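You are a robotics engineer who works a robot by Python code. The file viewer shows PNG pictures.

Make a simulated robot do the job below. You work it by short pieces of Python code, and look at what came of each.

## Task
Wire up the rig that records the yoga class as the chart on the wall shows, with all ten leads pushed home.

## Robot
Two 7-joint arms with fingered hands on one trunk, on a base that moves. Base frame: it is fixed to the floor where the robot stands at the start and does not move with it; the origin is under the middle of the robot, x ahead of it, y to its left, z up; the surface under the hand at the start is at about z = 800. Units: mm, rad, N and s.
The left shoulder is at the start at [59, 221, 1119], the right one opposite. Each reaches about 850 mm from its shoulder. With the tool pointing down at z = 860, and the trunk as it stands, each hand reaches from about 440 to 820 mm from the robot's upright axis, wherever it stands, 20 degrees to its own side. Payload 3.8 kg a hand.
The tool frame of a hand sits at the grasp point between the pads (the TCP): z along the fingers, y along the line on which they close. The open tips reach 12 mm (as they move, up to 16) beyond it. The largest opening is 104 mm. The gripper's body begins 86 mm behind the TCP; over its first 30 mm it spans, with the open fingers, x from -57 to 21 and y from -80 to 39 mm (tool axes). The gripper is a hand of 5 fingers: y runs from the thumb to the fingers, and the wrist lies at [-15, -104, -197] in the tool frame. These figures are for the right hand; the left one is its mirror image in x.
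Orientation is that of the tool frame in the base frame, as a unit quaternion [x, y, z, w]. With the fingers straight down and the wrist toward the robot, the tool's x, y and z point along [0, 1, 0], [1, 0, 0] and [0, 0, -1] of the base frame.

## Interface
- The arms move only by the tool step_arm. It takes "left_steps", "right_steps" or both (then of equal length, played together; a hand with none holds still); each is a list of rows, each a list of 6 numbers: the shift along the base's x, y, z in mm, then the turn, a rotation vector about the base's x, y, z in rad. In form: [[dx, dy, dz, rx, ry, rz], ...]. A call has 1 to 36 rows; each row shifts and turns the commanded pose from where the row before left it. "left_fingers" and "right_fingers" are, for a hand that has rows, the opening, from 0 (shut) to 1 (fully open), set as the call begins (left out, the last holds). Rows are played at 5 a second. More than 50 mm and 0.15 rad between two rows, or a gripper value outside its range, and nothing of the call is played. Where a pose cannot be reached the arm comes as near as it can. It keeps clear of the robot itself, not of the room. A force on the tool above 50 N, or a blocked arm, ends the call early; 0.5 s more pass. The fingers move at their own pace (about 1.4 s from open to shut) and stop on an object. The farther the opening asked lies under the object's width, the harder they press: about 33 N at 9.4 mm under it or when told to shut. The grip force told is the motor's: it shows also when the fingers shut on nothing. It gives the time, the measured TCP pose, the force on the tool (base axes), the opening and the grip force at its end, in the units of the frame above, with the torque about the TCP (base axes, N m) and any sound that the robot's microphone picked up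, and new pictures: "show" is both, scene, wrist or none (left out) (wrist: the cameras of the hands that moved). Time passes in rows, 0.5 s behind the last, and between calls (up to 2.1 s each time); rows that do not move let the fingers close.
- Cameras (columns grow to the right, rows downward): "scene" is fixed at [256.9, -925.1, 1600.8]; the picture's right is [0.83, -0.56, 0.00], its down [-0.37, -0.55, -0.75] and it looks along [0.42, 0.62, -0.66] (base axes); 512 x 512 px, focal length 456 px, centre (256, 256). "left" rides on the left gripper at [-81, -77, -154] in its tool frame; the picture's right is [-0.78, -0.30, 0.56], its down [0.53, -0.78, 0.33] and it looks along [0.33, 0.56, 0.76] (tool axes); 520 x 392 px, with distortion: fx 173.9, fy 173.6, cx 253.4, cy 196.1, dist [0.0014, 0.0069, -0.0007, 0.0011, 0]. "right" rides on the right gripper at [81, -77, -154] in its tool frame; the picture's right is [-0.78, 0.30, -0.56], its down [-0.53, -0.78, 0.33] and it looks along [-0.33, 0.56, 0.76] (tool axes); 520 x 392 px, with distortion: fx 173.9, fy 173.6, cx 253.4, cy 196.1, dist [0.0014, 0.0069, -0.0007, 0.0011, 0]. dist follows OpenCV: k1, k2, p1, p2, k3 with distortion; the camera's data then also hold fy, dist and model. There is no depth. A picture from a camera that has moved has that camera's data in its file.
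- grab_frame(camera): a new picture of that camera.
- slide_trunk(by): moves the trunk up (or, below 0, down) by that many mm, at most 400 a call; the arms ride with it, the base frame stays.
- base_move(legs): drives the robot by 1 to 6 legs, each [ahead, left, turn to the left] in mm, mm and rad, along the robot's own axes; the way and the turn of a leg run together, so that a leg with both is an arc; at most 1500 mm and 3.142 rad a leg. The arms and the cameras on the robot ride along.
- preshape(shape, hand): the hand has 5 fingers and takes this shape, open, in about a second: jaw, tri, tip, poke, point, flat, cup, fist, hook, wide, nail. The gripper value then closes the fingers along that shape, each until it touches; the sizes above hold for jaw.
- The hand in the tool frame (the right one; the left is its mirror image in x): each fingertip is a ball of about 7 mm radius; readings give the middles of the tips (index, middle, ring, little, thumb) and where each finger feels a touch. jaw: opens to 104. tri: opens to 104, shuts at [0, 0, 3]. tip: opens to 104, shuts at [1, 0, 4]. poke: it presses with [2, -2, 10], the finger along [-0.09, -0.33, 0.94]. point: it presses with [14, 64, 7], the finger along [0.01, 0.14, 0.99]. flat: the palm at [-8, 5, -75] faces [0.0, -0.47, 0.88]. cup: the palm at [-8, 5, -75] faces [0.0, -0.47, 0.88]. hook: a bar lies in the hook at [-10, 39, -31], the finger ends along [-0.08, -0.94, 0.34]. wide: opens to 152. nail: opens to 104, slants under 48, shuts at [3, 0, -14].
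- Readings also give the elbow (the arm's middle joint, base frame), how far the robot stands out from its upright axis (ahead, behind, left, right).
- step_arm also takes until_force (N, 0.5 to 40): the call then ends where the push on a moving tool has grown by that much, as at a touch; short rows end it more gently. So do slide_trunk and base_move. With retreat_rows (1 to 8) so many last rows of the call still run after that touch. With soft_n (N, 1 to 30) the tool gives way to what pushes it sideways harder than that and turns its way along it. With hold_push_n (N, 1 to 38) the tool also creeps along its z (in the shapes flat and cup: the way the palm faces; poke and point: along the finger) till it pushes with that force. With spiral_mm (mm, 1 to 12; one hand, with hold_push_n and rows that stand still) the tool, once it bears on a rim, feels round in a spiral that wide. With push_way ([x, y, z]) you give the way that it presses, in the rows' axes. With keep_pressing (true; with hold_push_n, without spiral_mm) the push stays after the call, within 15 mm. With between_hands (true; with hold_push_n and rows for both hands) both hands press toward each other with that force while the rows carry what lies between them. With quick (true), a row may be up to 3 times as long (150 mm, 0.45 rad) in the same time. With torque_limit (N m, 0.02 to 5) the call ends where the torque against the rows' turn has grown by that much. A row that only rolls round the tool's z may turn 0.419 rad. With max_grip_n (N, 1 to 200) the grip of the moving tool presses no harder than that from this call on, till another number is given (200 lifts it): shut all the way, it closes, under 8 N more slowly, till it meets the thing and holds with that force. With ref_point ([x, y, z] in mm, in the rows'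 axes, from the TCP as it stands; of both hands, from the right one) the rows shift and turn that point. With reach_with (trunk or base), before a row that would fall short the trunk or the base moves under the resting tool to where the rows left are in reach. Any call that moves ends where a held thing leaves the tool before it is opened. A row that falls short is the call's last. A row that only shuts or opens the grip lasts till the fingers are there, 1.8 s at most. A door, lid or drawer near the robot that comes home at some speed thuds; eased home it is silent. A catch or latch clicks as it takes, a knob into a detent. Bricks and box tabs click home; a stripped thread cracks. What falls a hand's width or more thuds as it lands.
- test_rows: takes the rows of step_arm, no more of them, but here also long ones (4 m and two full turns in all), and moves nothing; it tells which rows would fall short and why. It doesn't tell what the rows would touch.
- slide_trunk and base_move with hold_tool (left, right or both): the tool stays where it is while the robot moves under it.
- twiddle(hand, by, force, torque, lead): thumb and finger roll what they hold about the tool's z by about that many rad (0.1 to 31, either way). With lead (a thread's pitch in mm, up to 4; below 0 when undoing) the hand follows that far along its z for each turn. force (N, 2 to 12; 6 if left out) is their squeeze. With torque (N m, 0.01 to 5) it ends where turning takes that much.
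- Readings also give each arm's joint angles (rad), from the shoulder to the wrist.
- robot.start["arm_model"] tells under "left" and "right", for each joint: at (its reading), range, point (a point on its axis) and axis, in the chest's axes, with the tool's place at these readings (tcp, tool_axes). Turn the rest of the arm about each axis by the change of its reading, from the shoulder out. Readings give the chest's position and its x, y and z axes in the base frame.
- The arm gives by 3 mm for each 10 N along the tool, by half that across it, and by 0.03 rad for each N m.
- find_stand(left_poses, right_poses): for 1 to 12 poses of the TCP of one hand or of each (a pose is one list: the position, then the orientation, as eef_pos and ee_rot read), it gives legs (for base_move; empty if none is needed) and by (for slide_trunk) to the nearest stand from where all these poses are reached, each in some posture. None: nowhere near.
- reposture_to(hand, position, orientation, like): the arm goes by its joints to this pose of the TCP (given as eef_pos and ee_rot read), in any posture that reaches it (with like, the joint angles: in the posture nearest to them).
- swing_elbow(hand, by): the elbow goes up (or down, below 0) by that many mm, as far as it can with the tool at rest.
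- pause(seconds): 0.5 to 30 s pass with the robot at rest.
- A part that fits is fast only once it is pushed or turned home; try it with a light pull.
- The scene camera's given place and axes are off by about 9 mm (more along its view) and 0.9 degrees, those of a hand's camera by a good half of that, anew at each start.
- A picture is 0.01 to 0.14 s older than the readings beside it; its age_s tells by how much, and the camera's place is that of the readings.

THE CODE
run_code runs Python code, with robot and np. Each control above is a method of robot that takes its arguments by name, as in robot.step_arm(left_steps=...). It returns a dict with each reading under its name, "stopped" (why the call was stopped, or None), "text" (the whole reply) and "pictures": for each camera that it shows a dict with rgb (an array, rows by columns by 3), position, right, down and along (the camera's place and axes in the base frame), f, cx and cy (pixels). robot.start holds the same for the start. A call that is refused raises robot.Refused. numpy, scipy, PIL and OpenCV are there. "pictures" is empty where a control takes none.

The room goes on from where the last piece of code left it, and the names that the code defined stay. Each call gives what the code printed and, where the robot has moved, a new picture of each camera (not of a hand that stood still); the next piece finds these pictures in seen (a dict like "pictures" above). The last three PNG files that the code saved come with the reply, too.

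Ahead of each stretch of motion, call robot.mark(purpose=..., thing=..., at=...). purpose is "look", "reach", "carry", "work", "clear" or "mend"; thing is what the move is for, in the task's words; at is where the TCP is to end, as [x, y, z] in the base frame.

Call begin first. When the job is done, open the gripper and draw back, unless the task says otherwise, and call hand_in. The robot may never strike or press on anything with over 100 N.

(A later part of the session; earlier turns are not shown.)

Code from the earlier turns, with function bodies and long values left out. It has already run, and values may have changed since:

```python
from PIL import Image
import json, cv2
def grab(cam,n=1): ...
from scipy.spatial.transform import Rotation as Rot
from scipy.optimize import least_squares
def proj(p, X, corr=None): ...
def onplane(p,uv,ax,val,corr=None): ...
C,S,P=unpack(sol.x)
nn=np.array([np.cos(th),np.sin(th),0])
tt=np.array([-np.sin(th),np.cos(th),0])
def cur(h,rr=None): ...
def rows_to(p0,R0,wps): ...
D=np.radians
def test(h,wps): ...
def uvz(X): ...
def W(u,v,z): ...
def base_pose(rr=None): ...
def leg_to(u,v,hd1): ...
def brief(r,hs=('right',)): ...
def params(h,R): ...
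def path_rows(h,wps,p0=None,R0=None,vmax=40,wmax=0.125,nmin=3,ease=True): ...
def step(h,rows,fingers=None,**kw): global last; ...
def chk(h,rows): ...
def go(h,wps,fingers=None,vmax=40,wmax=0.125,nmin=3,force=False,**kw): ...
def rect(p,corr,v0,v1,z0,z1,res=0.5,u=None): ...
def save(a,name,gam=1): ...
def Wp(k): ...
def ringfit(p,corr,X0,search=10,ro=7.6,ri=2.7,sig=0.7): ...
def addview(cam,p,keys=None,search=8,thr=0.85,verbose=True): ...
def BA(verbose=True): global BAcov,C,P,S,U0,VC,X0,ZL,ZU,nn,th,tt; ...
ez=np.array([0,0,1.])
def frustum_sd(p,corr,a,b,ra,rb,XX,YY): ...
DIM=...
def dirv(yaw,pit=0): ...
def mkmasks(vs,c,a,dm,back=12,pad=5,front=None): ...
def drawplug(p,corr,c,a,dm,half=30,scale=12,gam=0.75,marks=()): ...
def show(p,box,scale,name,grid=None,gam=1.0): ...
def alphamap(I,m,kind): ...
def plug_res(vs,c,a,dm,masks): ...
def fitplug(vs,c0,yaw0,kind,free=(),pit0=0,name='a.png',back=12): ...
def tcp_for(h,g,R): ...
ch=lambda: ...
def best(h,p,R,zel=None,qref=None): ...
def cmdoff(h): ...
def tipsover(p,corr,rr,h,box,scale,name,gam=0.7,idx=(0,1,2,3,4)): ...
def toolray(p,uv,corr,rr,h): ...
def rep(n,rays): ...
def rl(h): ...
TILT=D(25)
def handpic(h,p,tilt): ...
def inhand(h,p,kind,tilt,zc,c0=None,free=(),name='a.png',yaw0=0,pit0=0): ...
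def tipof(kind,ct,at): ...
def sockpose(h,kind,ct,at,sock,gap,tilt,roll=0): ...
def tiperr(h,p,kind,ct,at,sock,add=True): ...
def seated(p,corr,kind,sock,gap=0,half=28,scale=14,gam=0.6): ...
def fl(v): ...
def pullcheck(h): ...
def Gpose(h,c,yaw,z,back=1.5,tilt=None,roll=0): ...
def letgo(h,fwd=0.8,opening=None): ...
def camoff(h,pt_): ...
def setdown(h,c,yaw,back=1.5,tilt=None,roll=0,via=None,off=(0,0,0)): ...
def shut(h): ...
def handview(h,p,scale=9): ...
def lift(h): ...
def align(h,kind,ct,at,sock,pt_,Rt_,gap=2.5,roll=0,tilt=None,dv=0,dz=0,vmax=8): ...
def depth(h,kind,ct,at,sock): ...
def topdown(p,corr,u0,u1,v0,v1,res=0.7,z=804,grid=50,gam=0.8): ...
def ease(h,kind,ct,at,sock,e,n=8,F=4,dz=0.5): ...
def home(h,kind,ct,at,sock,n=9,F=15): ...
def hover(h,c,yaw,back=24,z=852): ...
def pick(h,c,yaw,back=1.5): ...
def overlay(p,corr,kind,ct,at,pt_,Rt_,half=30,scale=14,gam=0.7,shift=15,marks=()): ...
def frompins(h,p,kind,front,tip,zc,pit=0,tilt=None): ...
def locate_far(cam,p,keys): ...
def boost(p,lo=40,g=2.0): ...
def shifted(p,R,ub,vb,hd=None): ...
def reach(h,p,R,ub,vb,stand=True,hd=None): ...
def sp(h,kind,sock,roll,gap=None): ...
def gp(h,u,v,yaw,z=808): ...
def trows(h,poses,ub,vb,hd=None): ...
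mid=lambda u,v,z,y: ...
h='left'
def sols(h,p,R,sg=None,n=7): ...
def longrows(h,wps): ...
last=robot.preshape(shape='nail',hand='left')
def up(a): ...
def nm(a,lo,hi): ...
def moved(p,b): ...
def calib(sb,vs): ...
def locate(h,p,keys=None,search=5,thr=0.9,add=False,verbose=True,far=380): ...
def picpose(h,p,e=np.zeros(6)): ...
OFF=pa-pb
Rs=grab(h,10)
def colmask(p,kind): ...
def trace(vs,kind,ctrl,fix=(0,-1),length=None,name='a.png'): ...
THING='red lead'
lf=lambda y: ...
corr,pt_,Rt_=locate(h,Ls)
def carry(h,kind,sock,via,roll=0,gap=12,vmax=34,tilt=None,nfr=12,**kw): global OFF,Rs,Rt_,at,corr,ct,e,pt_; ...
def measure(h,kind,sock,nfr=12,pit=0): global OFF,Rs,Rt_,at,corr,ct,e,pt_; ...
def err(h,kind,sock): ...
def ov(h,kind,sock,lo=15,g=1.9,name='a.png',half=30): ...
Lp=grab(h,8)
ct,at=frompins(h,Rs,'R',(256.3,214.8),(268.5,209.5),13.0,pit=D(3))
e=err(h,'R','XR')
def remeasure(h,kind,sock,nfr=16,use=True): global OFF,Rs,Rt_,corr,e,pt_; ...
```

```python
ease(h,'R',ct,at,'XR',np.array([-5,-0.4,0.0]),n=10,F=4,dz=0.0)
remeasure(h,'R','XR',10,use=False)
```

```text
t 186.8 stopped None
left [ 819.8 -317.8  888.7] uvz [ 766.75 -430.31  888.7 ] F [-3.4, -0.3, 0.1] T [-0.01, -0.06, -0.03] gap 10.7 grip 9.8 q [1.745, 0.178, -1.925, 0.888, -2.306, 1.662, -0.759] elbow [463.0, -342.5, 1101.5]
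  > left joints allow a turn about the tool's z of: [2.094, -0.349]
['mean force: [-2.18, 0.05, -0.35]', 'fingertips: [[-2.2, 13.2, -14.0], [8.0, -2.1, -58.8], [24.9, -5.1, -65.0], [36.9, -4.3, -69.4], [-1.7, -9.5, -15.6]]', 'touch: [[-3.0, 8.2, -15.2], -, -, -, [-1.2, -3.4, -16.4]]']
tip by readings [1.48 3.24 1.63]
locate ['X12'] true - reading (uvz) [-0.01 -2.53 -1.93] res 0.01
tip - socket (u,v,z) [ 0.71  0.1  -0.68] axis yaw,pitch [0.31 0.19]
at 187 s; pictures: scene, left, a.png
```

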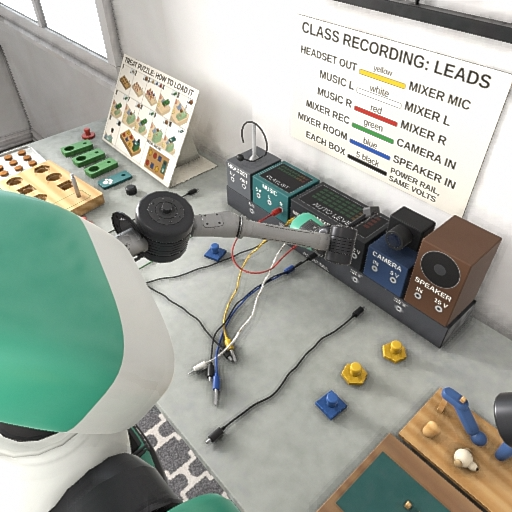

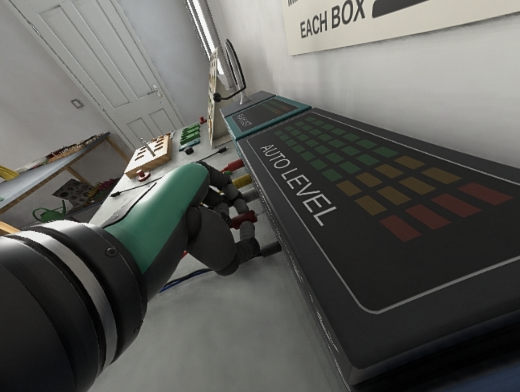

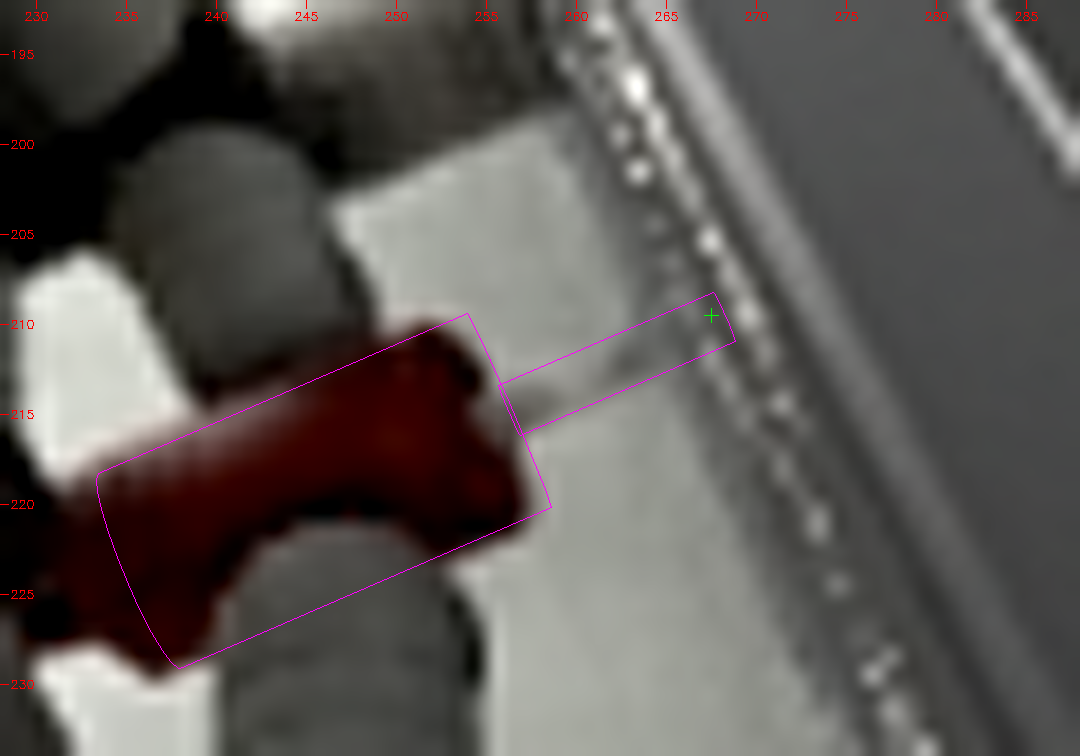

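```python
Rs2=grab(h,50)
def rims(p,h,kind,ct,at,box,sc=22,lo=5,g=2.6,gam=0.8):
    pb,Rb=picpose(h,p); c=pb+Rb@ct; a=Rb@at; dm=DIM[kind]; x0,y0=box[:2]
    im=show(boost(p,lo,g),box,sc,None,5,gam)
    e1=np.cross(a,[0.1,0.2,1]); e1/=np.linalg.norm(e1); e2=np.cross(a,e1); an=np.linspace(0,2*np.pi,49); ring=np.outer(np.cos(an),e1)+np.outer(np.sin(an),e2); L_=dm['L']
    for s0,r in[(-L_/2,dm['D']/2),(L_/2,dm['D']/2),(L_/2,dm['pd']/2),(L_/2+dm['pl'],dm['pd']/2)]:
        qq=((proj(p,c+a*s0+r*ring,C[h])-[x0,y0])*sc).astype(np.int32); cv2.polylines(im,[qq],False,(0,255,255),1)
    return im
box=(226,202,274,234)
ims=[show(boost(Rs2,5,2.6),box,14,None,5,0.8)]
for pit in(0,7,14):
    a_,b_=frompins(h,Rs2,'R',(254.7,215.6),(267,210.2),13.0,pit=D(pit)); ims.append(rims(Rs2,h,'R',a_,b_,box,14))
Image.fromarray(np.vstack([np.hstack(ims[:2]),np.hstack(ims[2:])])).save('a.png')
print(np.round(Rs2['rgb'][208:224,249:261,0]).astype(int)); print(np.round(Rs2['rgb'][208:224,249:261,1]).astype(int))
```

```text
pin length 14.5 centre [-4.61  2.02 13.  ] yaw 3.9
pin length 14.3 centre [-4.54  2.   13.03] yaw 0.3
pin length 14.4 centre [-4.26  2.   13.08] yaw -3.4
[[ 96 102  98  97  91  88  87  87  86  84  80  81]
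 [ 92 105  91  99  97  91  88  88  87  85  84  81]
 [ 64  58  32  39  68  89  91  88  86  84  81  79]
 [ 30  33  23  23  29  70  96  91  89  90  86  84]
 [ 29  36  28  29  18  30  87  93  93  93  88  81]
 [ 32  35  31  31  22  24  75  76  73  75  82  78]
 [ 35  35  34  29  27  45  58  58  60  63  74  79]
 [ 37  37  34  30  28  38  50  49  61  77  91  93]
 [ 38  38  34  30  25  28  41  47  95  98  99  96]
 [ 33  35  33  30  25  24  26  40  93  94  92  91]
 [ 26  28  30  25  26  30  28  32  76  95  90  90]
 [ 20  23  24  23  23  28  29  25  61  93  90  90]
 [ 17  19  20  21  19  20  21  22  60  91  88  89]
 [ 38  28  18  18  17  16  22  37  79  91  88  88]
 [ 42  39  29  21  32  47  77  94  96  90  89  89]
 [ 42  40  38  42  79 102  98  98  97  92  90  89]]
[[ 96 102  98  97  91  89  89  89  88  86  82  83]
 [ 89 101  86  95  96  92  90  90  89  86  86  82]
 [ 56  48  20  30  64  88  92  89  87  85  82  80]
 [ 18  18   6   9  21  68  96  92  90  90  87  84]
 [ 12  18   9  12   7  25  86  93  93  93  88  81]
 [ 13  15  11  13  10  18  73  76  72  75  82  77]
 [ 14  14  13  10  13  38  54  56  59  62  74  78]
 [ 15  15  13  11  13  29  44  45  59  76  91  94]
 [ 16  16  13  10   8  16  32  42  93  98 100  97]
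 [ 13  14  12  10   7   8  13  33  90  94  94  93]
 [  8  10  11   7   6  11  12  22  72  95  91  92]
 [  6   7   8   6   5   9  12  14  56  92  91  91]
 [  6   6   6   6   4   4   6  12  55  91  89  90]
 [ 32  20   7   6   5   5  13  31  77  91  89  90]
 [ 39  35  22  13  24  41  73  93  96  90  90  90]
 [ 41  38  35  38  75 100  97  98  98  93  91  91]]
at 187 s; pictures: a.png
```

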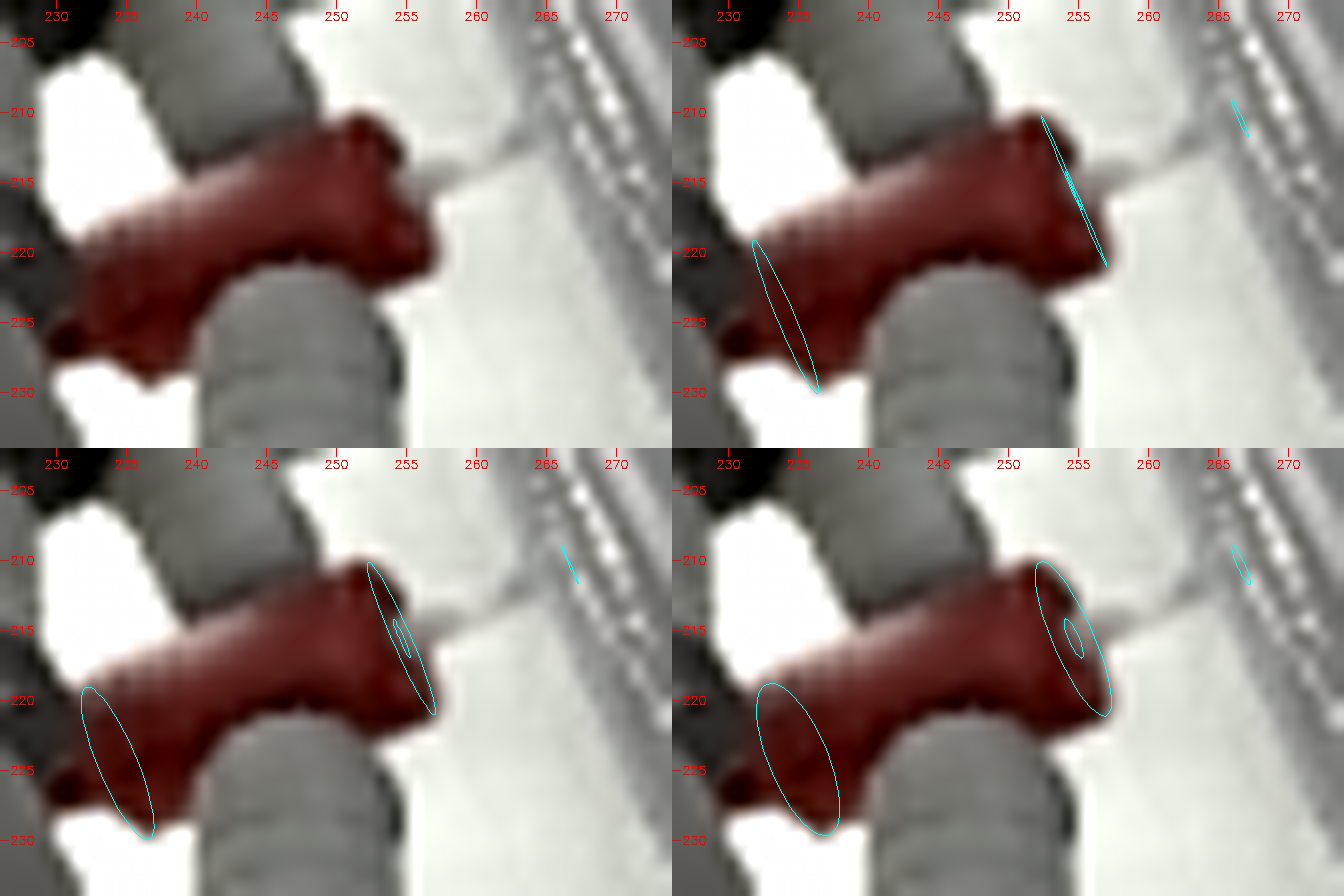

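```python
from scipy.special import erf
def tiltfit(h,p,kind,c0,yaw0,pit0=0,zc=None,ch_=1,show_=True,name='a.png',fixpit=False,pinpx=None,sig=0.6):
    """silhouette fit in the level hand frame, free x,y,yaw,pitch; dark body on lighter ground"""
    q,Rl=handpic(h,p,TILT); dm=DIM[kind]; cr=C[h]; L_,Dd=dm['L'],dm['D']; I=p['rgb'][...,ch_].astype(float)
    x=np.array([c0[0],c0[1],yaw0,pit0,0.0]); zc=c0[2] if zc is None else zc
    for it in range(3):
        c=np.array([x[0],x[1],zc]); a=dirv(x[2],x[3]); qq=proj(q,np.array([c-a*L_/2,c,c+a*L_/2]),cr)
        ax=(qq[2]-qq[0]); ln=np.linalg.norm(ax); ax/=ln; nr=np.array([-ax[1],ax[0]])
        x0,y0=(qq[1]-22).astype(int); XX,YY=np.meshgrid(np.arange(x0,x0+44)+.5,np.arange(y0,y0+44)+.5); J_=I[y0:y0+44,x0:x0+44]
        s=((XX-qq[1][0])*ax[0]+(YY-qq[1][1])*ax[1])/ln*L_; t=((XX-qq[1][0])*nr[0]+(YY-qq[1][1])*nr[1])/ln*L_
        sd=frustum_sd(q,cr,c-a*L_/2,c+a*L_/2,Dd/2,Dd/2,XX,YY)
        regs=[]
        for sg in(1,-1):
            m=(np.abs(sd)<2.6)&(s>7.5)&(t*sg>dm['pd']/2+1.3); regs.append(m)
        regs.append((np.abs(sd)<2.2)&(s<-9)&(s>-12)&(t>4))
        def f(z):
            z=z-10; cc=np.array([z[0],z[1],zc]); aa=dirv(z[2]/20,(pit0 if fixpit else z[3]/20))
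            d=frustum_sd(q,cr,cc-aa*L_/2,cc+aa*L_/2,Dd/2+z[4],Dd/2+z[4],XX,YY); al=0.5*(1-erf(d/sig/1.414)); r=[]
            for m in regs:
                M=np.c_[al[m],1-al[m]]; w=np.linalg.lstsq(M,J_[m],rcond=None)[0]; r.append((M@w-J_[m])/max(abs(w[1]-w[0]),20)*10)
            r.append([z[4]/0.3])
            if pinpx is not None:
                u0=proj(q,np.array([cc+aa*L_/2,cc+aa*(L_/2+dm['pl'])]),cr); dd=(u0[1]-u0[0]); dd/=np.linalg.norm(dd); r.append([np.cross(dd,np.array(pinpx)-u0[0])/0.15])
            return np.concatenate(r)
        so=least_squares(f,np.r_[x[:2],x[2:4]*20,x[4]]+10,diff_step=0.004,loss='soft_l1',max_nfev=40); x=so.x-10; x[2:4]/=20
    if fixpit: x[3]=pit0
    c=np.array([x[0],x[1],zc]); print('tiltfit centre',c,'yaw,pitch',np.degrees(x[2:4]).round(1),'dr',x[4].round(2),'rms',np.sqrt(np.mean(so.fun**2)).round(2))
    return Rl.T@c,Rl.T@dirv(x[2],x[3])
r1=tiltfit(h,Lp,'R',[-2.5,2.6,13.3],0,0); r1b=tiltfit(h,Lp,'R',[-2.5,2.6,13.3],0,D(10))
r2=tiltfit(h,Rs2,'R',[-4.4,2.0,13],0,D(5)); r2b=tiltfit(h,Rs2,'R',[-4.4,2.0,13],D(-3),D(14))
Image.fromarray(np.hstack([rims(Lp,h,'R',*r1,box,14),rims(Rs2,h,'R',*r2,box,14)])).save('a.png')
```

```text
tiltfit centre [ 0.92  7.54 13.3 ] yaw,pitch [-30.8 -14.2] dr 1.3 rms 2.13
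tiltfit centre [-4.26  2.55 13.3 ] yaw,pitch [-2.7 12.5] dr 1.23 rms 3.7
tiltfit centre [-4.59  2.34 13.  ] yaw,pitch [-7.9 19.5] dr 0.51 rms 1.82
tiltfit centre [-4.59  2.34 13.  ] yaw,pitch [-7.9 19.5] dr 0.51 rms 1.82
at 187 s; pictures: a.png
```

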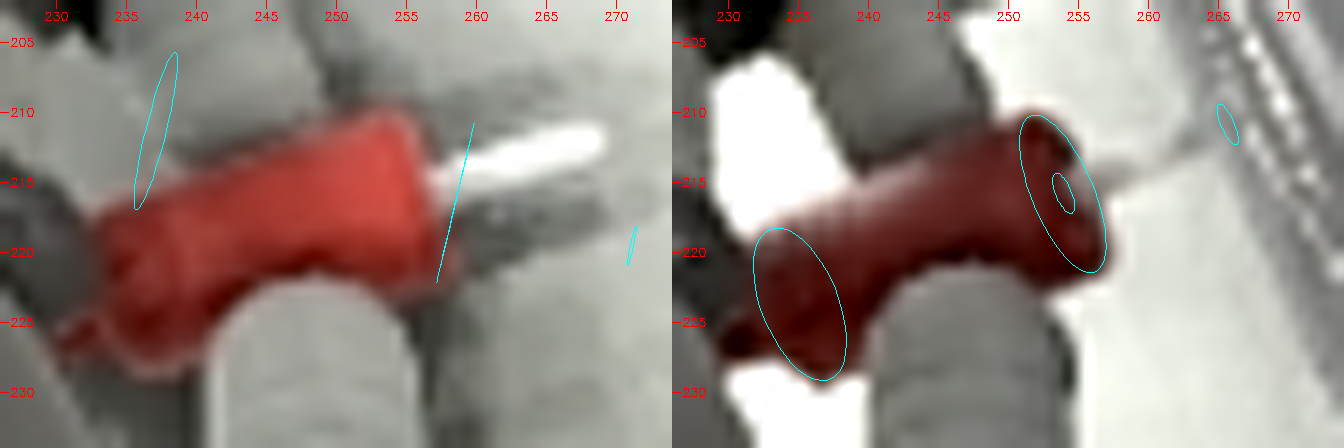

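```python
for pit in(6,10,14,18):
    ct,at=frompins(h,Rs2,'R',(254.3,215.8),(266.5,210.5),13.0,pit=D(pit)); e=err(h,'R','XR'); print('   centre-socket',uvz(pt_+Rt_@ct-S['XR']))
print(cmdoff(h))
```

```text
pin length 14.2 centre [-5.04  2.   13.02] yaw 0.5
tip - socket (u,v,z) [-1.67 -1.24  0.44] axis yaw,pitch [-2.09  2.54]
   centre-socket [-27.63  -0.29  -0.72]
pin length 14.2 centre [-4.91  2.   13.03] yaw -1.6
tip - socket (u,v,z) [-1.74 -2.69  1.85] axis yaw,pitch [-5.28  5.65]
   centre-socket [-27.5   -0.3   -0.71]
pin length 14.3 centre [-4.72  2.   13.06] yaw -3.7
tip - socket (u,v,z) [-1.89 -4.11  3.23] axis yaw,pitch [-8.4   8.69]
   centre-socket [-27.3   -0.31  -0.7 ]
pin length 14.4 centre [-4.46  1.99 13.11] yaw -5.8
tip - socket (u,v,z) [-2.1  -5.48  4.57] axis yaw,pitch [-11.4  11.6]
   centre-socket [-27.05  -0.35  -0.66]
[ 1.15  0.57 -0.49]
at 187 s; pictures: scene
```

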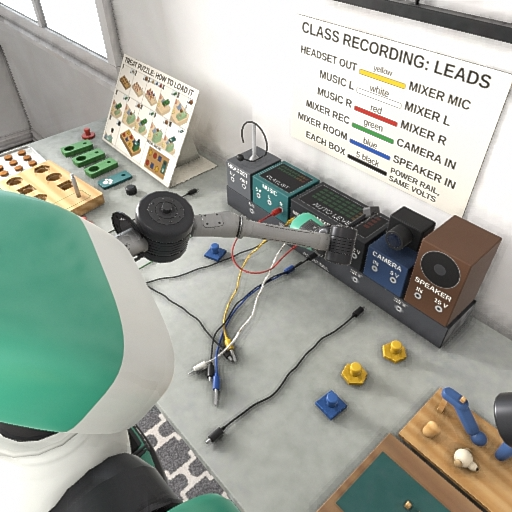

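```python
ct,at=frompins(h,Rs2,'R',(254.3,215.8),(266.5,210.5),13.0,pit=D(12)); e=err(h,'R','XR')
dR=Rot.from_rotvec(ez*D(5)+tt*D(4.5)+nn*D(1.5)).as_matrix()
RT=dR@Rt_; tipT=S['XR']-nn*4.0
pT=tipT-RT@tipof('R',ct,at); a=RT@at; print('axis',np.degrees([np.arcsin(a@tt),np.arcsin(a[2])]),'shift',uvz(pT-pt_))
robot.mark(purpose='work',thing=THING,at=fl(pT+nn*18))
rows=[fl(-nn*3)+[0,0,0]]+path_rows(h,[(pT,RT)],p0=pt_-nn*3,R0=Rt_,vmax=8,wmax=0.06)
step(h,rows); rl(h)
remeasure(h,'R','XR',24,use=False)
```

```text
pin length 14.2 centre [-4.82  2.   13.04] yaw -2.6
tip - socket (u,v,z) [-1.8  -3.41  2.54] axis yaw,pitch [-6.86  7.18]
axis [-2.    2.58] shift [-3.8   1.87 -0.68]
t 188.5 stopped None
left [ 816.4 -316.9  887.1] uvz [ 763.51 -428.93  887.1 ] F [0.1, 0.2, 0.7] T [0.01, 0.01, 0.0] gap 11.4 grip 4.8 q [1.707, 0.04, -1.923, 0.628, -2.265, 1.7, -0.878] elbow [468.2, -385.5, 1092.3]
  > left joints allow a turn about the tool's z of: [2.094, 0.0]
['fingertips: [[-2.2, 13.2, -14.0], [8.2, -2.8, -55.9], [24.2, -4.3, -63.8], [36.3, -6.0, -68.8], [-2.8, -11.0, -15.0]]', 'touch: [[-2.8, 7.7, -13.6], -, -, -, [-3.3, -4.3, -15.2]]']
locate [] true - reading (uvz) [ 1.37  0.01 -0.55] res None
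tip - socket (u,v,z) [-2.08 -0.23 -0.09] axis yaw,pitch [-2.17  2.46]
at 189 s; pictures: scene, left, a.png
```

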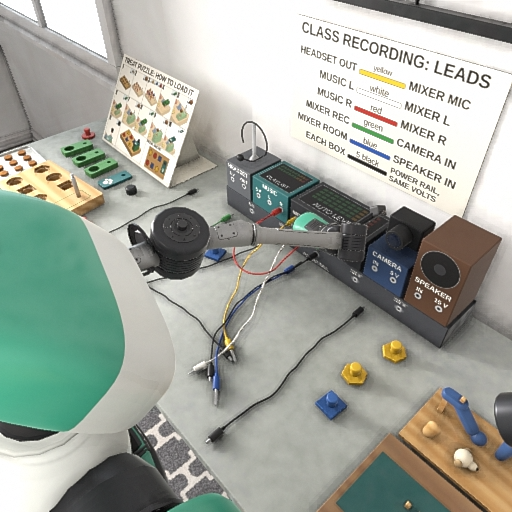

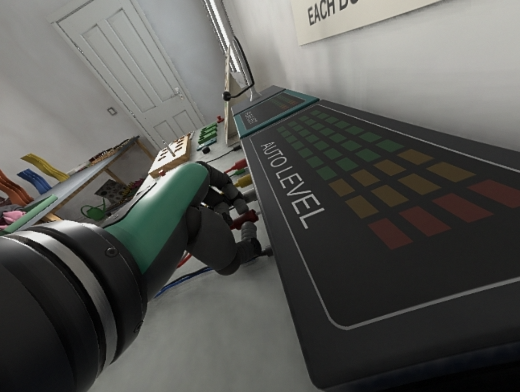

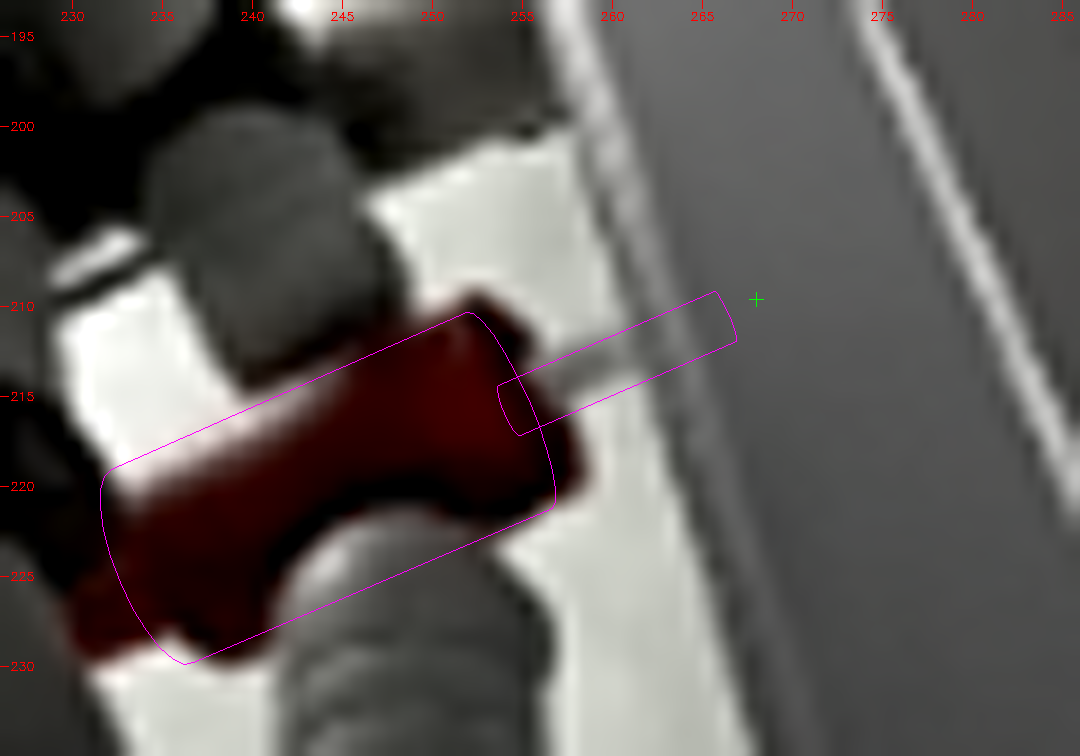

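```python
robot.mark(purpose='mend',thing=THING,at=fl(cur(h)[0]))
step(h,[fl(-nn*1.5)+[0,0,0]]+[[0]*6]*2,fingers=0.0,max_grip_n=20); rl(h)
remeasure(h,'R','XR',40,use=False)
r2=tiltfit(h,Rs,'R',[-3,2.0,13],0,D(20))
ims=[show(boost(Rs,5,2.6),box,14,None,5,0.8),rims(Rs,h,'R',*r2,box,14)]
Image.fromarray(np.hstack(ims)).save('b.png')
Sx=grab('scene',16); show(Sx,(220,195,360,290),8,'c.png',10,0.9)
```

```text
t 189.9 stopped None
left [ 814.9 -316.9  886.8] uvz [ 762.03 -428.72  886.8 ] F [-0.1, -0.1, -0.4] T [0.04, -0.01, 0.0] gap 10.8 grip 8.9 q [1.71, 0.049, -1.923, 0.646, -2.265, 1.705, -0.869] elbow [469.5, -382.5, 1092.4]
  > left joints allow a turn about the tool's z of: [2.094, 0.0]
['mean force: [-0.03, -0.16, -0.11]', 'fingertips: [[-2.2, 13.2, -14.0], [7.5, -2.5, -58.2], [25.0, -4.9, -65.1], [36.8, -5.0, -69.9], [-3.0, -10.2, -16.4]]', 'touch: [[-4.3, 8.2, -14.2], -, -, -, [-3.0, -3.7, -14.8]]']
locate [] true - reading (uvz) [ 0.87 -1.23  0.24] res None
tip - socket (u,v,z) [-4.04 -1.25  0.38] axis yaw,pitch [-2.13  2.4 ]
tiltfit centre [-3.28  2.65 13.  ] yaw,pitch [-6.3 21.8] dr 0.47 rms 1.94
at 190 s; pictures: scene, a.png, b.png, c.png
```

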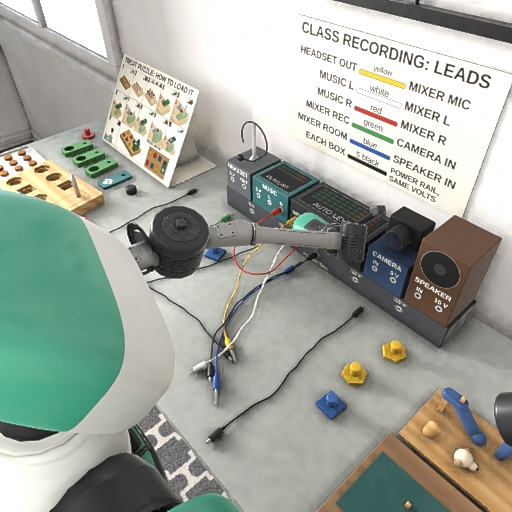

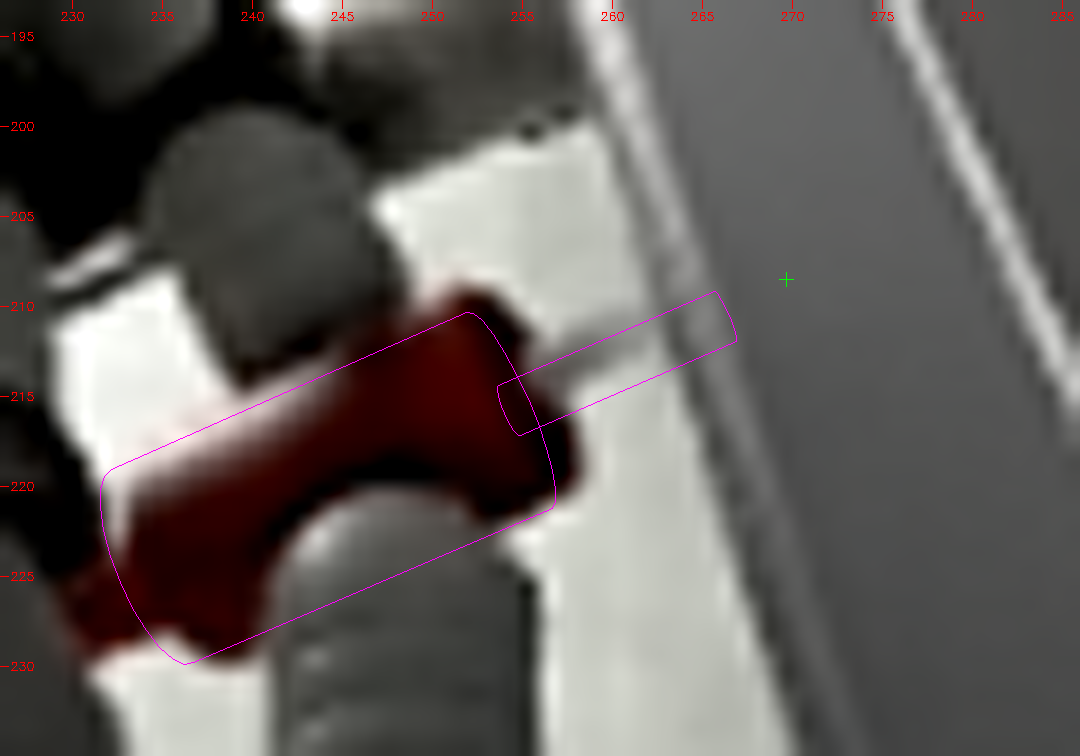

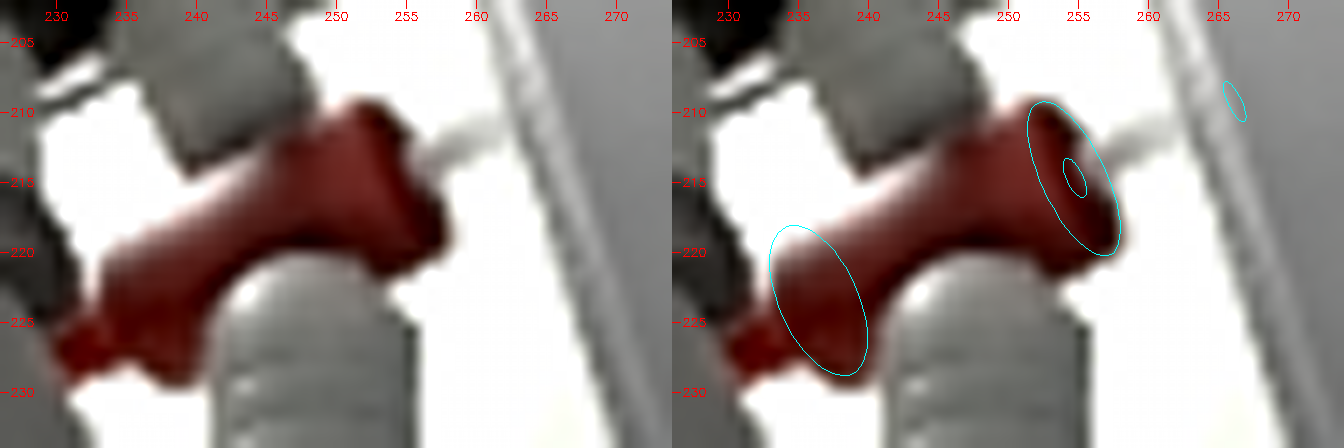

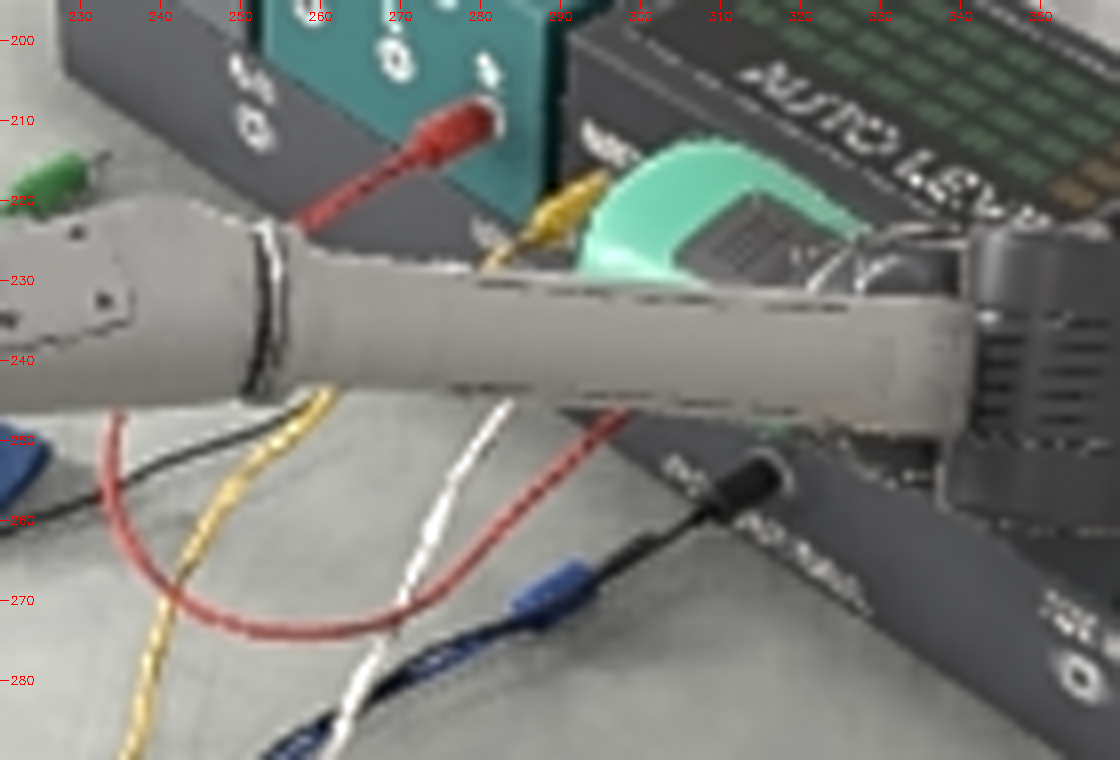

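```python
I=Sx['rgb'].astype(float); rd=I[...,0]-(I[...,1]+I[...,2])/2
pts=[]
for y in range(247,268,2):
    xs=np.arange(272,303); w=np.clip(rd[y,xs]-15,0,None)
    if w.sum()>0: pts.append(((xs+.5)@w/w.sum(),y+.5))
pts=np.array(pts); print(pts.T)
for pit in(10,14,18,22,26):
    ct,at=frompins(h,Rs,'R',(255.2,214.4),(266.3,208.9),13.0,pit=D(pit)); e=err(h,'R','XR')
    c=pt_+Rt_@ct; a=Rt_@at
    q=proj(Sx,np.array([c-a*s for s in(0,21,35,50,65,80)]),C['scene']); print('   ',q.round(1).tolist(),'offset of cord',[round(float(np.cross((q[-1]-q[0])/np.linalg.norm(q[-1]-q[0]),p_-q[0])),1) for p_ in pts[::2]])
```

```text
[[296.21 294.44 292.07 290.18 287.91 285.8  283.75 282.1  280.1  278.05 276.05]
 [247.5  249.5  251.5  253.5  255.5  257.5  259.5  261.5  263.5  265.5  267.5 ]]
pin length 13.3 centre [-3.48  2.62 12.88] yaw 1.3
tip - socket (u,v,z) [-2.75  1.31  0.3 ] axis yaw,pitch [1.89 2.5 ]
    [[309.7, 238.6], [303.7, 243.0], [299.6, 246.0], [295.1, 249.2], [290.7, 252.5], [286.1, 255.9]] offset of cord [0.8, -0.0, -0.8, -1.6, -2.6, -3.5]
pin length 13.3 centre [-3.29  2.66 12.86] yaw -1.1
tip - socket (u,v,z) [-2.67 -0.23  1.69] axis yaw,pitch [-1.64  5.65]
    [[309.7, 238.5], [303.3, 243.0], [298.9, 246.1], [294.2, 249.4], [289.4, 252.7], [284.6, 256.1]] offset of cord [0.4, -0.5, -1.4, -2.3, -3.5, -4.4]
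pin length 13.5 centre [-3.02  2.69 12.86] yaw -3.4
tip - socket (u,v,z) [-2.67 -1.73  3.03] axis yaw,pitch [-5.05  8.67]
    [[309.8, 238.5], [303.0, 243.0], [298.4, 246.1], [293.5, 249.5], [288.5, 252.8], [283.4, 256.2]] offset of cord [0.1, -0.9, -1.9, -2.9, -4.2, -5.3]
pin length 13.7 centre [-2.71  2.7  12.91] yaw -5.7
tip - socket (u,v,z) [-2.75 -3.16  4.3 ] axis yaw,pitch [-8.27 11.51]
    [[309.9, 238.4], [302.8, 243.0], [298.0, 246.1], [292.9, 249.4], [287.7, 252.8], [282.5, 256.2]] offset of cord [-0.2, -1.3, -2.4, -3.5, -4.8, -6.0]
pin length 14.0 centre [-2.36  2.69 13.01] yaw -8.0
tip - socket (u,v,z) [-2.89 -4.52  5.5 ] axis yaw,pitch [-11.27  14.13]
    [[310.0, 238.3], [302.7, 242.9], [297.7, 246.0], [292.4, 249.3], [287.1, 252.7], [281.8, 256.0]] offset of cord [-0.4, -1.6, -2.8, -4.0, -5.4, -6.7]
at 190 s; pictures: none, as the robot has not moved
```

```python
ct,at=frompins(h,Rs,'R',(255.2,214.4),(266.7,208.8),13.0,pit=D(18)); e=err(h,'R','XR')
pr,Rr0=cur(h); e2=uvz(pr+OFF+Rr0@tipof('R',ct,at))-uvz(S['XR']); print(e2,cmdoff(h)); e=(e+e2)/2
robot.mark(purpose='work',thing=THING,at=fl(pr+nn*17))
d=-tt*e[1]-ez*e[2]
step(h,[fl(d/2)+[0,0,0]]*2); rl(h)
step(h,[[0]*6]*9,hold_push_n=3,push_way=fl(nn)); rl(h); depth(h,'R',ct,at,'XR')
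remeasure(h,'R','XR',24,use=False)
```

```text
pin length 13.9 centre [-3.06  2.72 12.97] yaw -3.5
tip - socket (u,v,z) [-2.65 -1.71  2.89] axis yaw,pitch [-4.98  8.1 ]
[-3.57 -0.46  2.74] [0.32 1.04 0.35]
t 190.4 stopped None
left [ 815.2 -315.3  886.1] uvz [ 762.55 -427.18  886.1 ] F [-0.1, 0.4, 0.2] T [0.02, -0.01, -0.01] gap 10.8 grip 8.9 q [1.707, 0.051, -1.925, 0.646, -2.265, 1.703, -0.869] elbow [468.0, -380.3, 1092.1]
  > left joints allow a turn about the tool's z of: [2.094, 0.0]
['fingertips: [[-2.2, 13.2, -14.0], [7.5, -2.5, -58.2], [24.8, -4.2, -64.9], [36.8, -5.0, -69.9], [-3.0, -10.2, -16.4]]', 'touch: [[-2.4, 8.1, -14.1], -, -, -, [-3.7, -5.1, -16.2]]']
t 192.7 stopped None
left [ 817.6 -315.7  886.9] uvz [ 764.87 -427.92  886.9 ] F [0.3, -2.1, 2.3] T [0.06, 0.01, -0.02] gap 10.1 grip 12.2 q [1.702, 0.035, -1.927, 0.613, -2.267, 1.693, -0.881] elbow [469.6, -385.7, 1090.7]
  > left joints allow a turn about the tool's z of: [2.094, 0.0]
['mean force: [-0.85, -1.19, 0.91]', 'fingertips: [[-3.7, 12.3, -13.3], [8.0, -1.8, -58.8], [25.3, -3.9, -66.1], [37.3, -5.2, -71.0], [-3.0, -10.2, -16.4]]', 'touch: [[-3.0, 8.2, -14.3], -, -, -, [-3.2, -4.7, -15.2]]']
tip by readings [0.1  3.01 3.62]
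locate [] true - reading (uvz) [-0.45 -1.17 -1.4 ] res None
tip - socket (u,v,z) [-1.14 -0.85  1.37] axis yaw,pitch [-4.94  8.15]
at 193 s; pictures: scene, a.png
```

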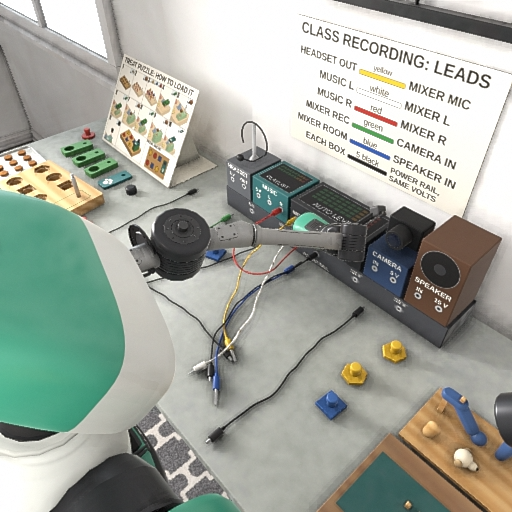

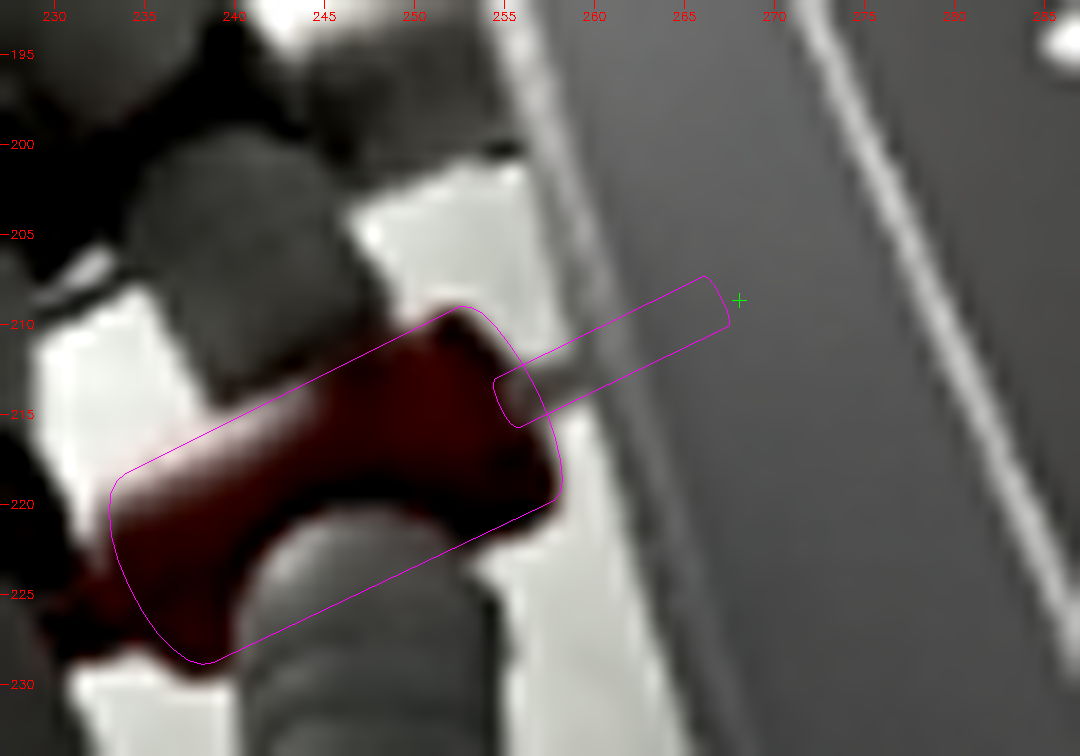

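```python
d=-tt*2.8+ez*4.4
step(h,[[0]*6]*3+[fl(d/5)+[0,0,0]]*5+[[0]*6]*3,hold_push_n=5,push_way=fl(nn)); rl(h); depth(h,'R',ct,at,'XR')
remeasure(h,'R','XR',24,use=False)
r2=tiltfit(h,Rs,'R',[-3,2.0,13],0,D(15))
Image.fromarray(np.hstack([show(boost(Rs,5,2.6),box,14,None,5,0.8),rims(Rs,h,'R',*r2,box,14)])).save('b.png')
print(uvz(np.array(Rs['position'])))
```

```text
t 195.5 stopped None
left [ 821.6 -314.2  889.8] uvz [ 769.04 -427.    889.8 ] F [-5.6, 2.8, -1.3] T [-0.04, -0.07, 0.14] gap 8.8 grip 20.2 q [1.696, -0.002, -1.925, 0.538, -2.265, 1.676, -0.911] elbow [467.3, -395.1, 1089.2]
  > left joints allow a turn about the tool's z of: [2.094, 0.0]
['mean force: [-3.34, 0.93, -0.64]', 'fingertips: [[-10.2, 12.1, -13.4], [8.0, -1.8, -58.8], [25.3, -3.9, -66.1], [37.3, -5.2, -71.0], [-2.3, -9.7, -15.7]]', 'touch: [[-11.7, 5.5, -9.1], -, -, -, [-6.5, -3.7, -11.4]]']
tip by readings [4.29 4.17 6.56]
locate [] true - reading (uvz) [-0.6   0.86 -0.24] res None
tip - socket (u,v,z) [2.85 2.5  5.56] axis yaw,pitch [-4.17  8.44]
tiltfit centre [-16.9   -1.16  13.  ] yaw,pitch [11.7 73. ] dr -0.12 rms 0.77
[ 806.2  -553.91 1025.4 ]
at 196 s; pictures: scene, left, a.png, b.png
```

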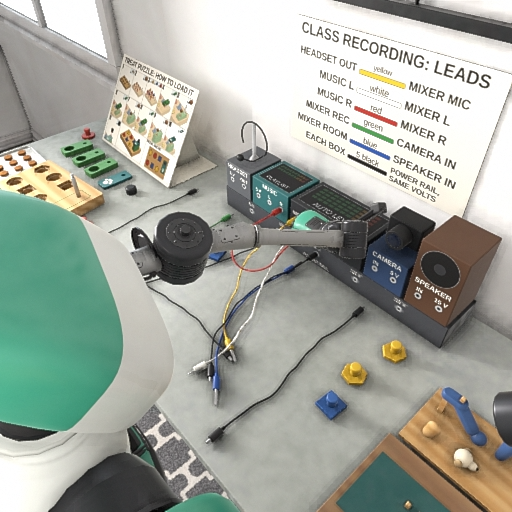

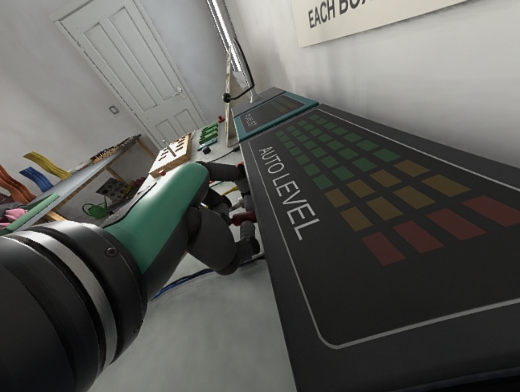

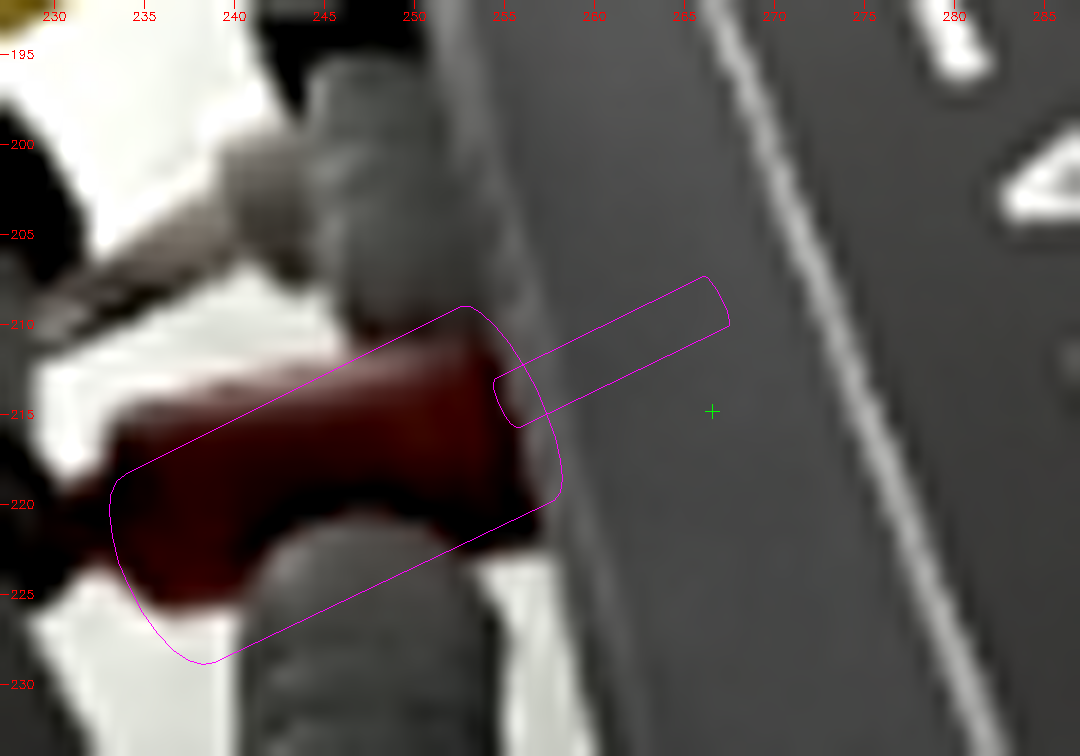

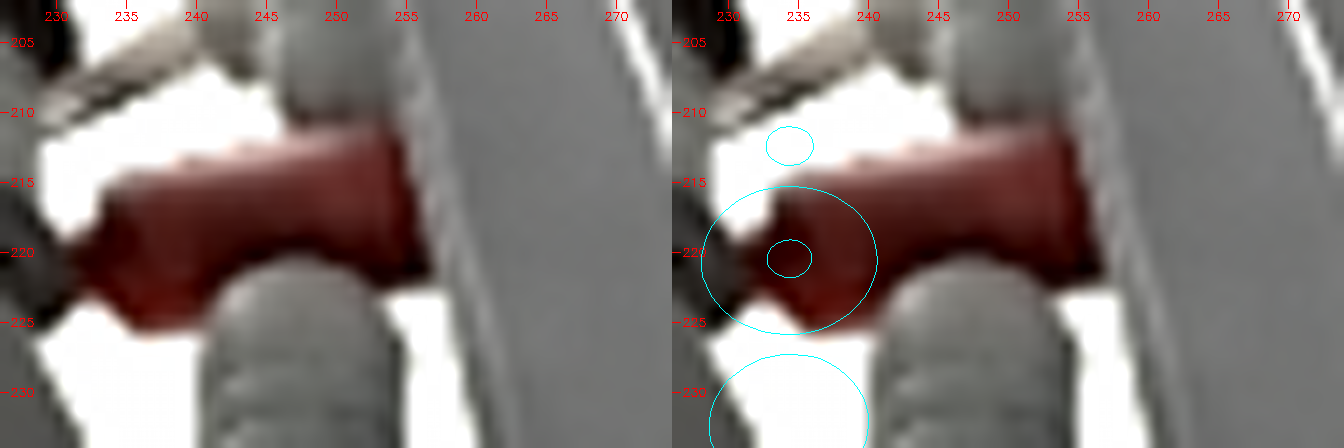

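```python
q,Rl=handpic(h,Rs,TILT)
cc=onplane(q,(245,218.2),2,13.0,C[h]); print(cc)
pr,Rr0=cur(h)
for P_,R_ in((pt_,Rt_),(pr+OFF,Rr0)): print(uvz(P_+R_@(Rl.T@cc)-S['XR']))
print(cmdoff(h)); print(last['text'][:900])
```

```text
[-3.44  3.94 13.  ]
[-23.22   5.51   2.22]
[-22.57   4.66   2.47]
[ 1.21 -2.71 -0.32]
time: 195.5
left_eef_pos: [821.6, -314.2, 889.8]
left_ee_rot: [-0.06, 0.974, 0.178, 0.129]
left_force: [-5.6, 2.8, -1.3]
left_mean force: [-3.34, 0.93, -0.64]
left_torque: [-0.04, -0.07, 0.14]
left_finger_gap: 8.8
left_finger_force: 20.2
left_shape: nail
left_fingertips: [[-10.2, 12.1, -13.4], [8.0, -1.8, -58.8], [25.3, -3.9, -66.1], [37.3, -5.2, -71.0], [-2.3, -9.7, -15.7]]
left_touch: [[-11.7, 5.5, -9.1], -, -, -, [-6.5, -3.7, -11.4]]
left_joint angles: [1.696, -0.002, -1.925, 0.538, -2.265, 1.676, -0.911]
left_elbow: [467.3, -395.1, 1089.2]
right_eef_pos: [710.0, -974.1, 1035.3]
right_ee_rot: [0.964, 0.154, 0.213, -0.034]
right_force: [0.8, 0.6, 0.6]
right_mean force: [-0.11, -0.21, -0.09]
right_torque: [0.0, 0.02, -0.02]
right_finger_gap: 25.7
right_finger_force: 0.0
right_shape: nail
right_fingertips: [[2.3, 19.7, -13.4], [-9.0, -3.7, -46.6], [-25.4, -7.3, -55.5], [-37.1, -8.9, -61.
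at 196 s; pictures: scene
```

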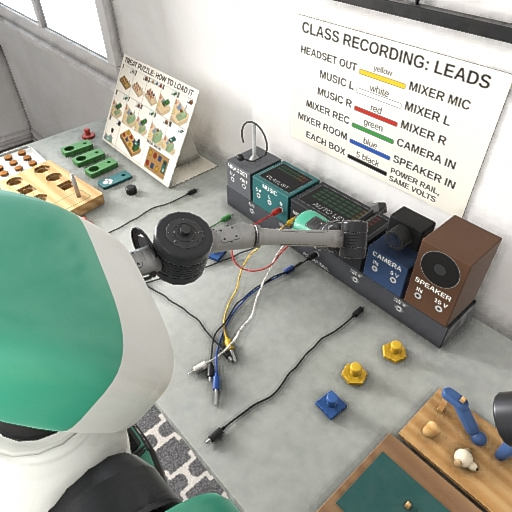

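```python
d=-tt*3.2-ez*1.8
step(h,[fl(d/4)+[0,0,0]]*4+[[0]*6]*7,fingers=0.0,max_grip_n=9,hold_push_n=5,push_way=fl(nn)); rl(h)
remeasure(h,'R','XR',20,use=False)
```

```text
t 198.2 stopped None
left [ 825.4 -320.1  888.8] uvz [ 771.97 -433.37  888.8 ] F [-4.9, 1.2, 0.0] T [-0.03, -0.07, -0.02] gap 10.6 grip 9.4 q [1.677, -0.052, -1.929, 0.45, -2.267, 1.651, -0.939] elbow [471.5, -409.3, 1084.1]
  > left joints allow a turn about the tool's z of: [2.094, 0.0]
['mean force: [-4.07, 0.62, 0.05]', 'fingertips: [[-3.0, 12.8, -14.6], [8.0, -1.8, -58.8], [25.2, -4.4, -65.1], [37.0, -5.6, -69.5], [-4.0, -9.1, -15.8]]', 'touch: [[-3.3, 8.0, -14.3], -, -, -, [-3.1, -5.2, -14.1]]']
locate [] true - reading (uvz) [ 0.25 -0.24 -1.34] res None
tip - socket (u,v,z) [ 6.62 -5.29  3.4 ] axis yaw,pitch [-4.85  8.31]
at 198 s; pictures: scene, left, a.png
```

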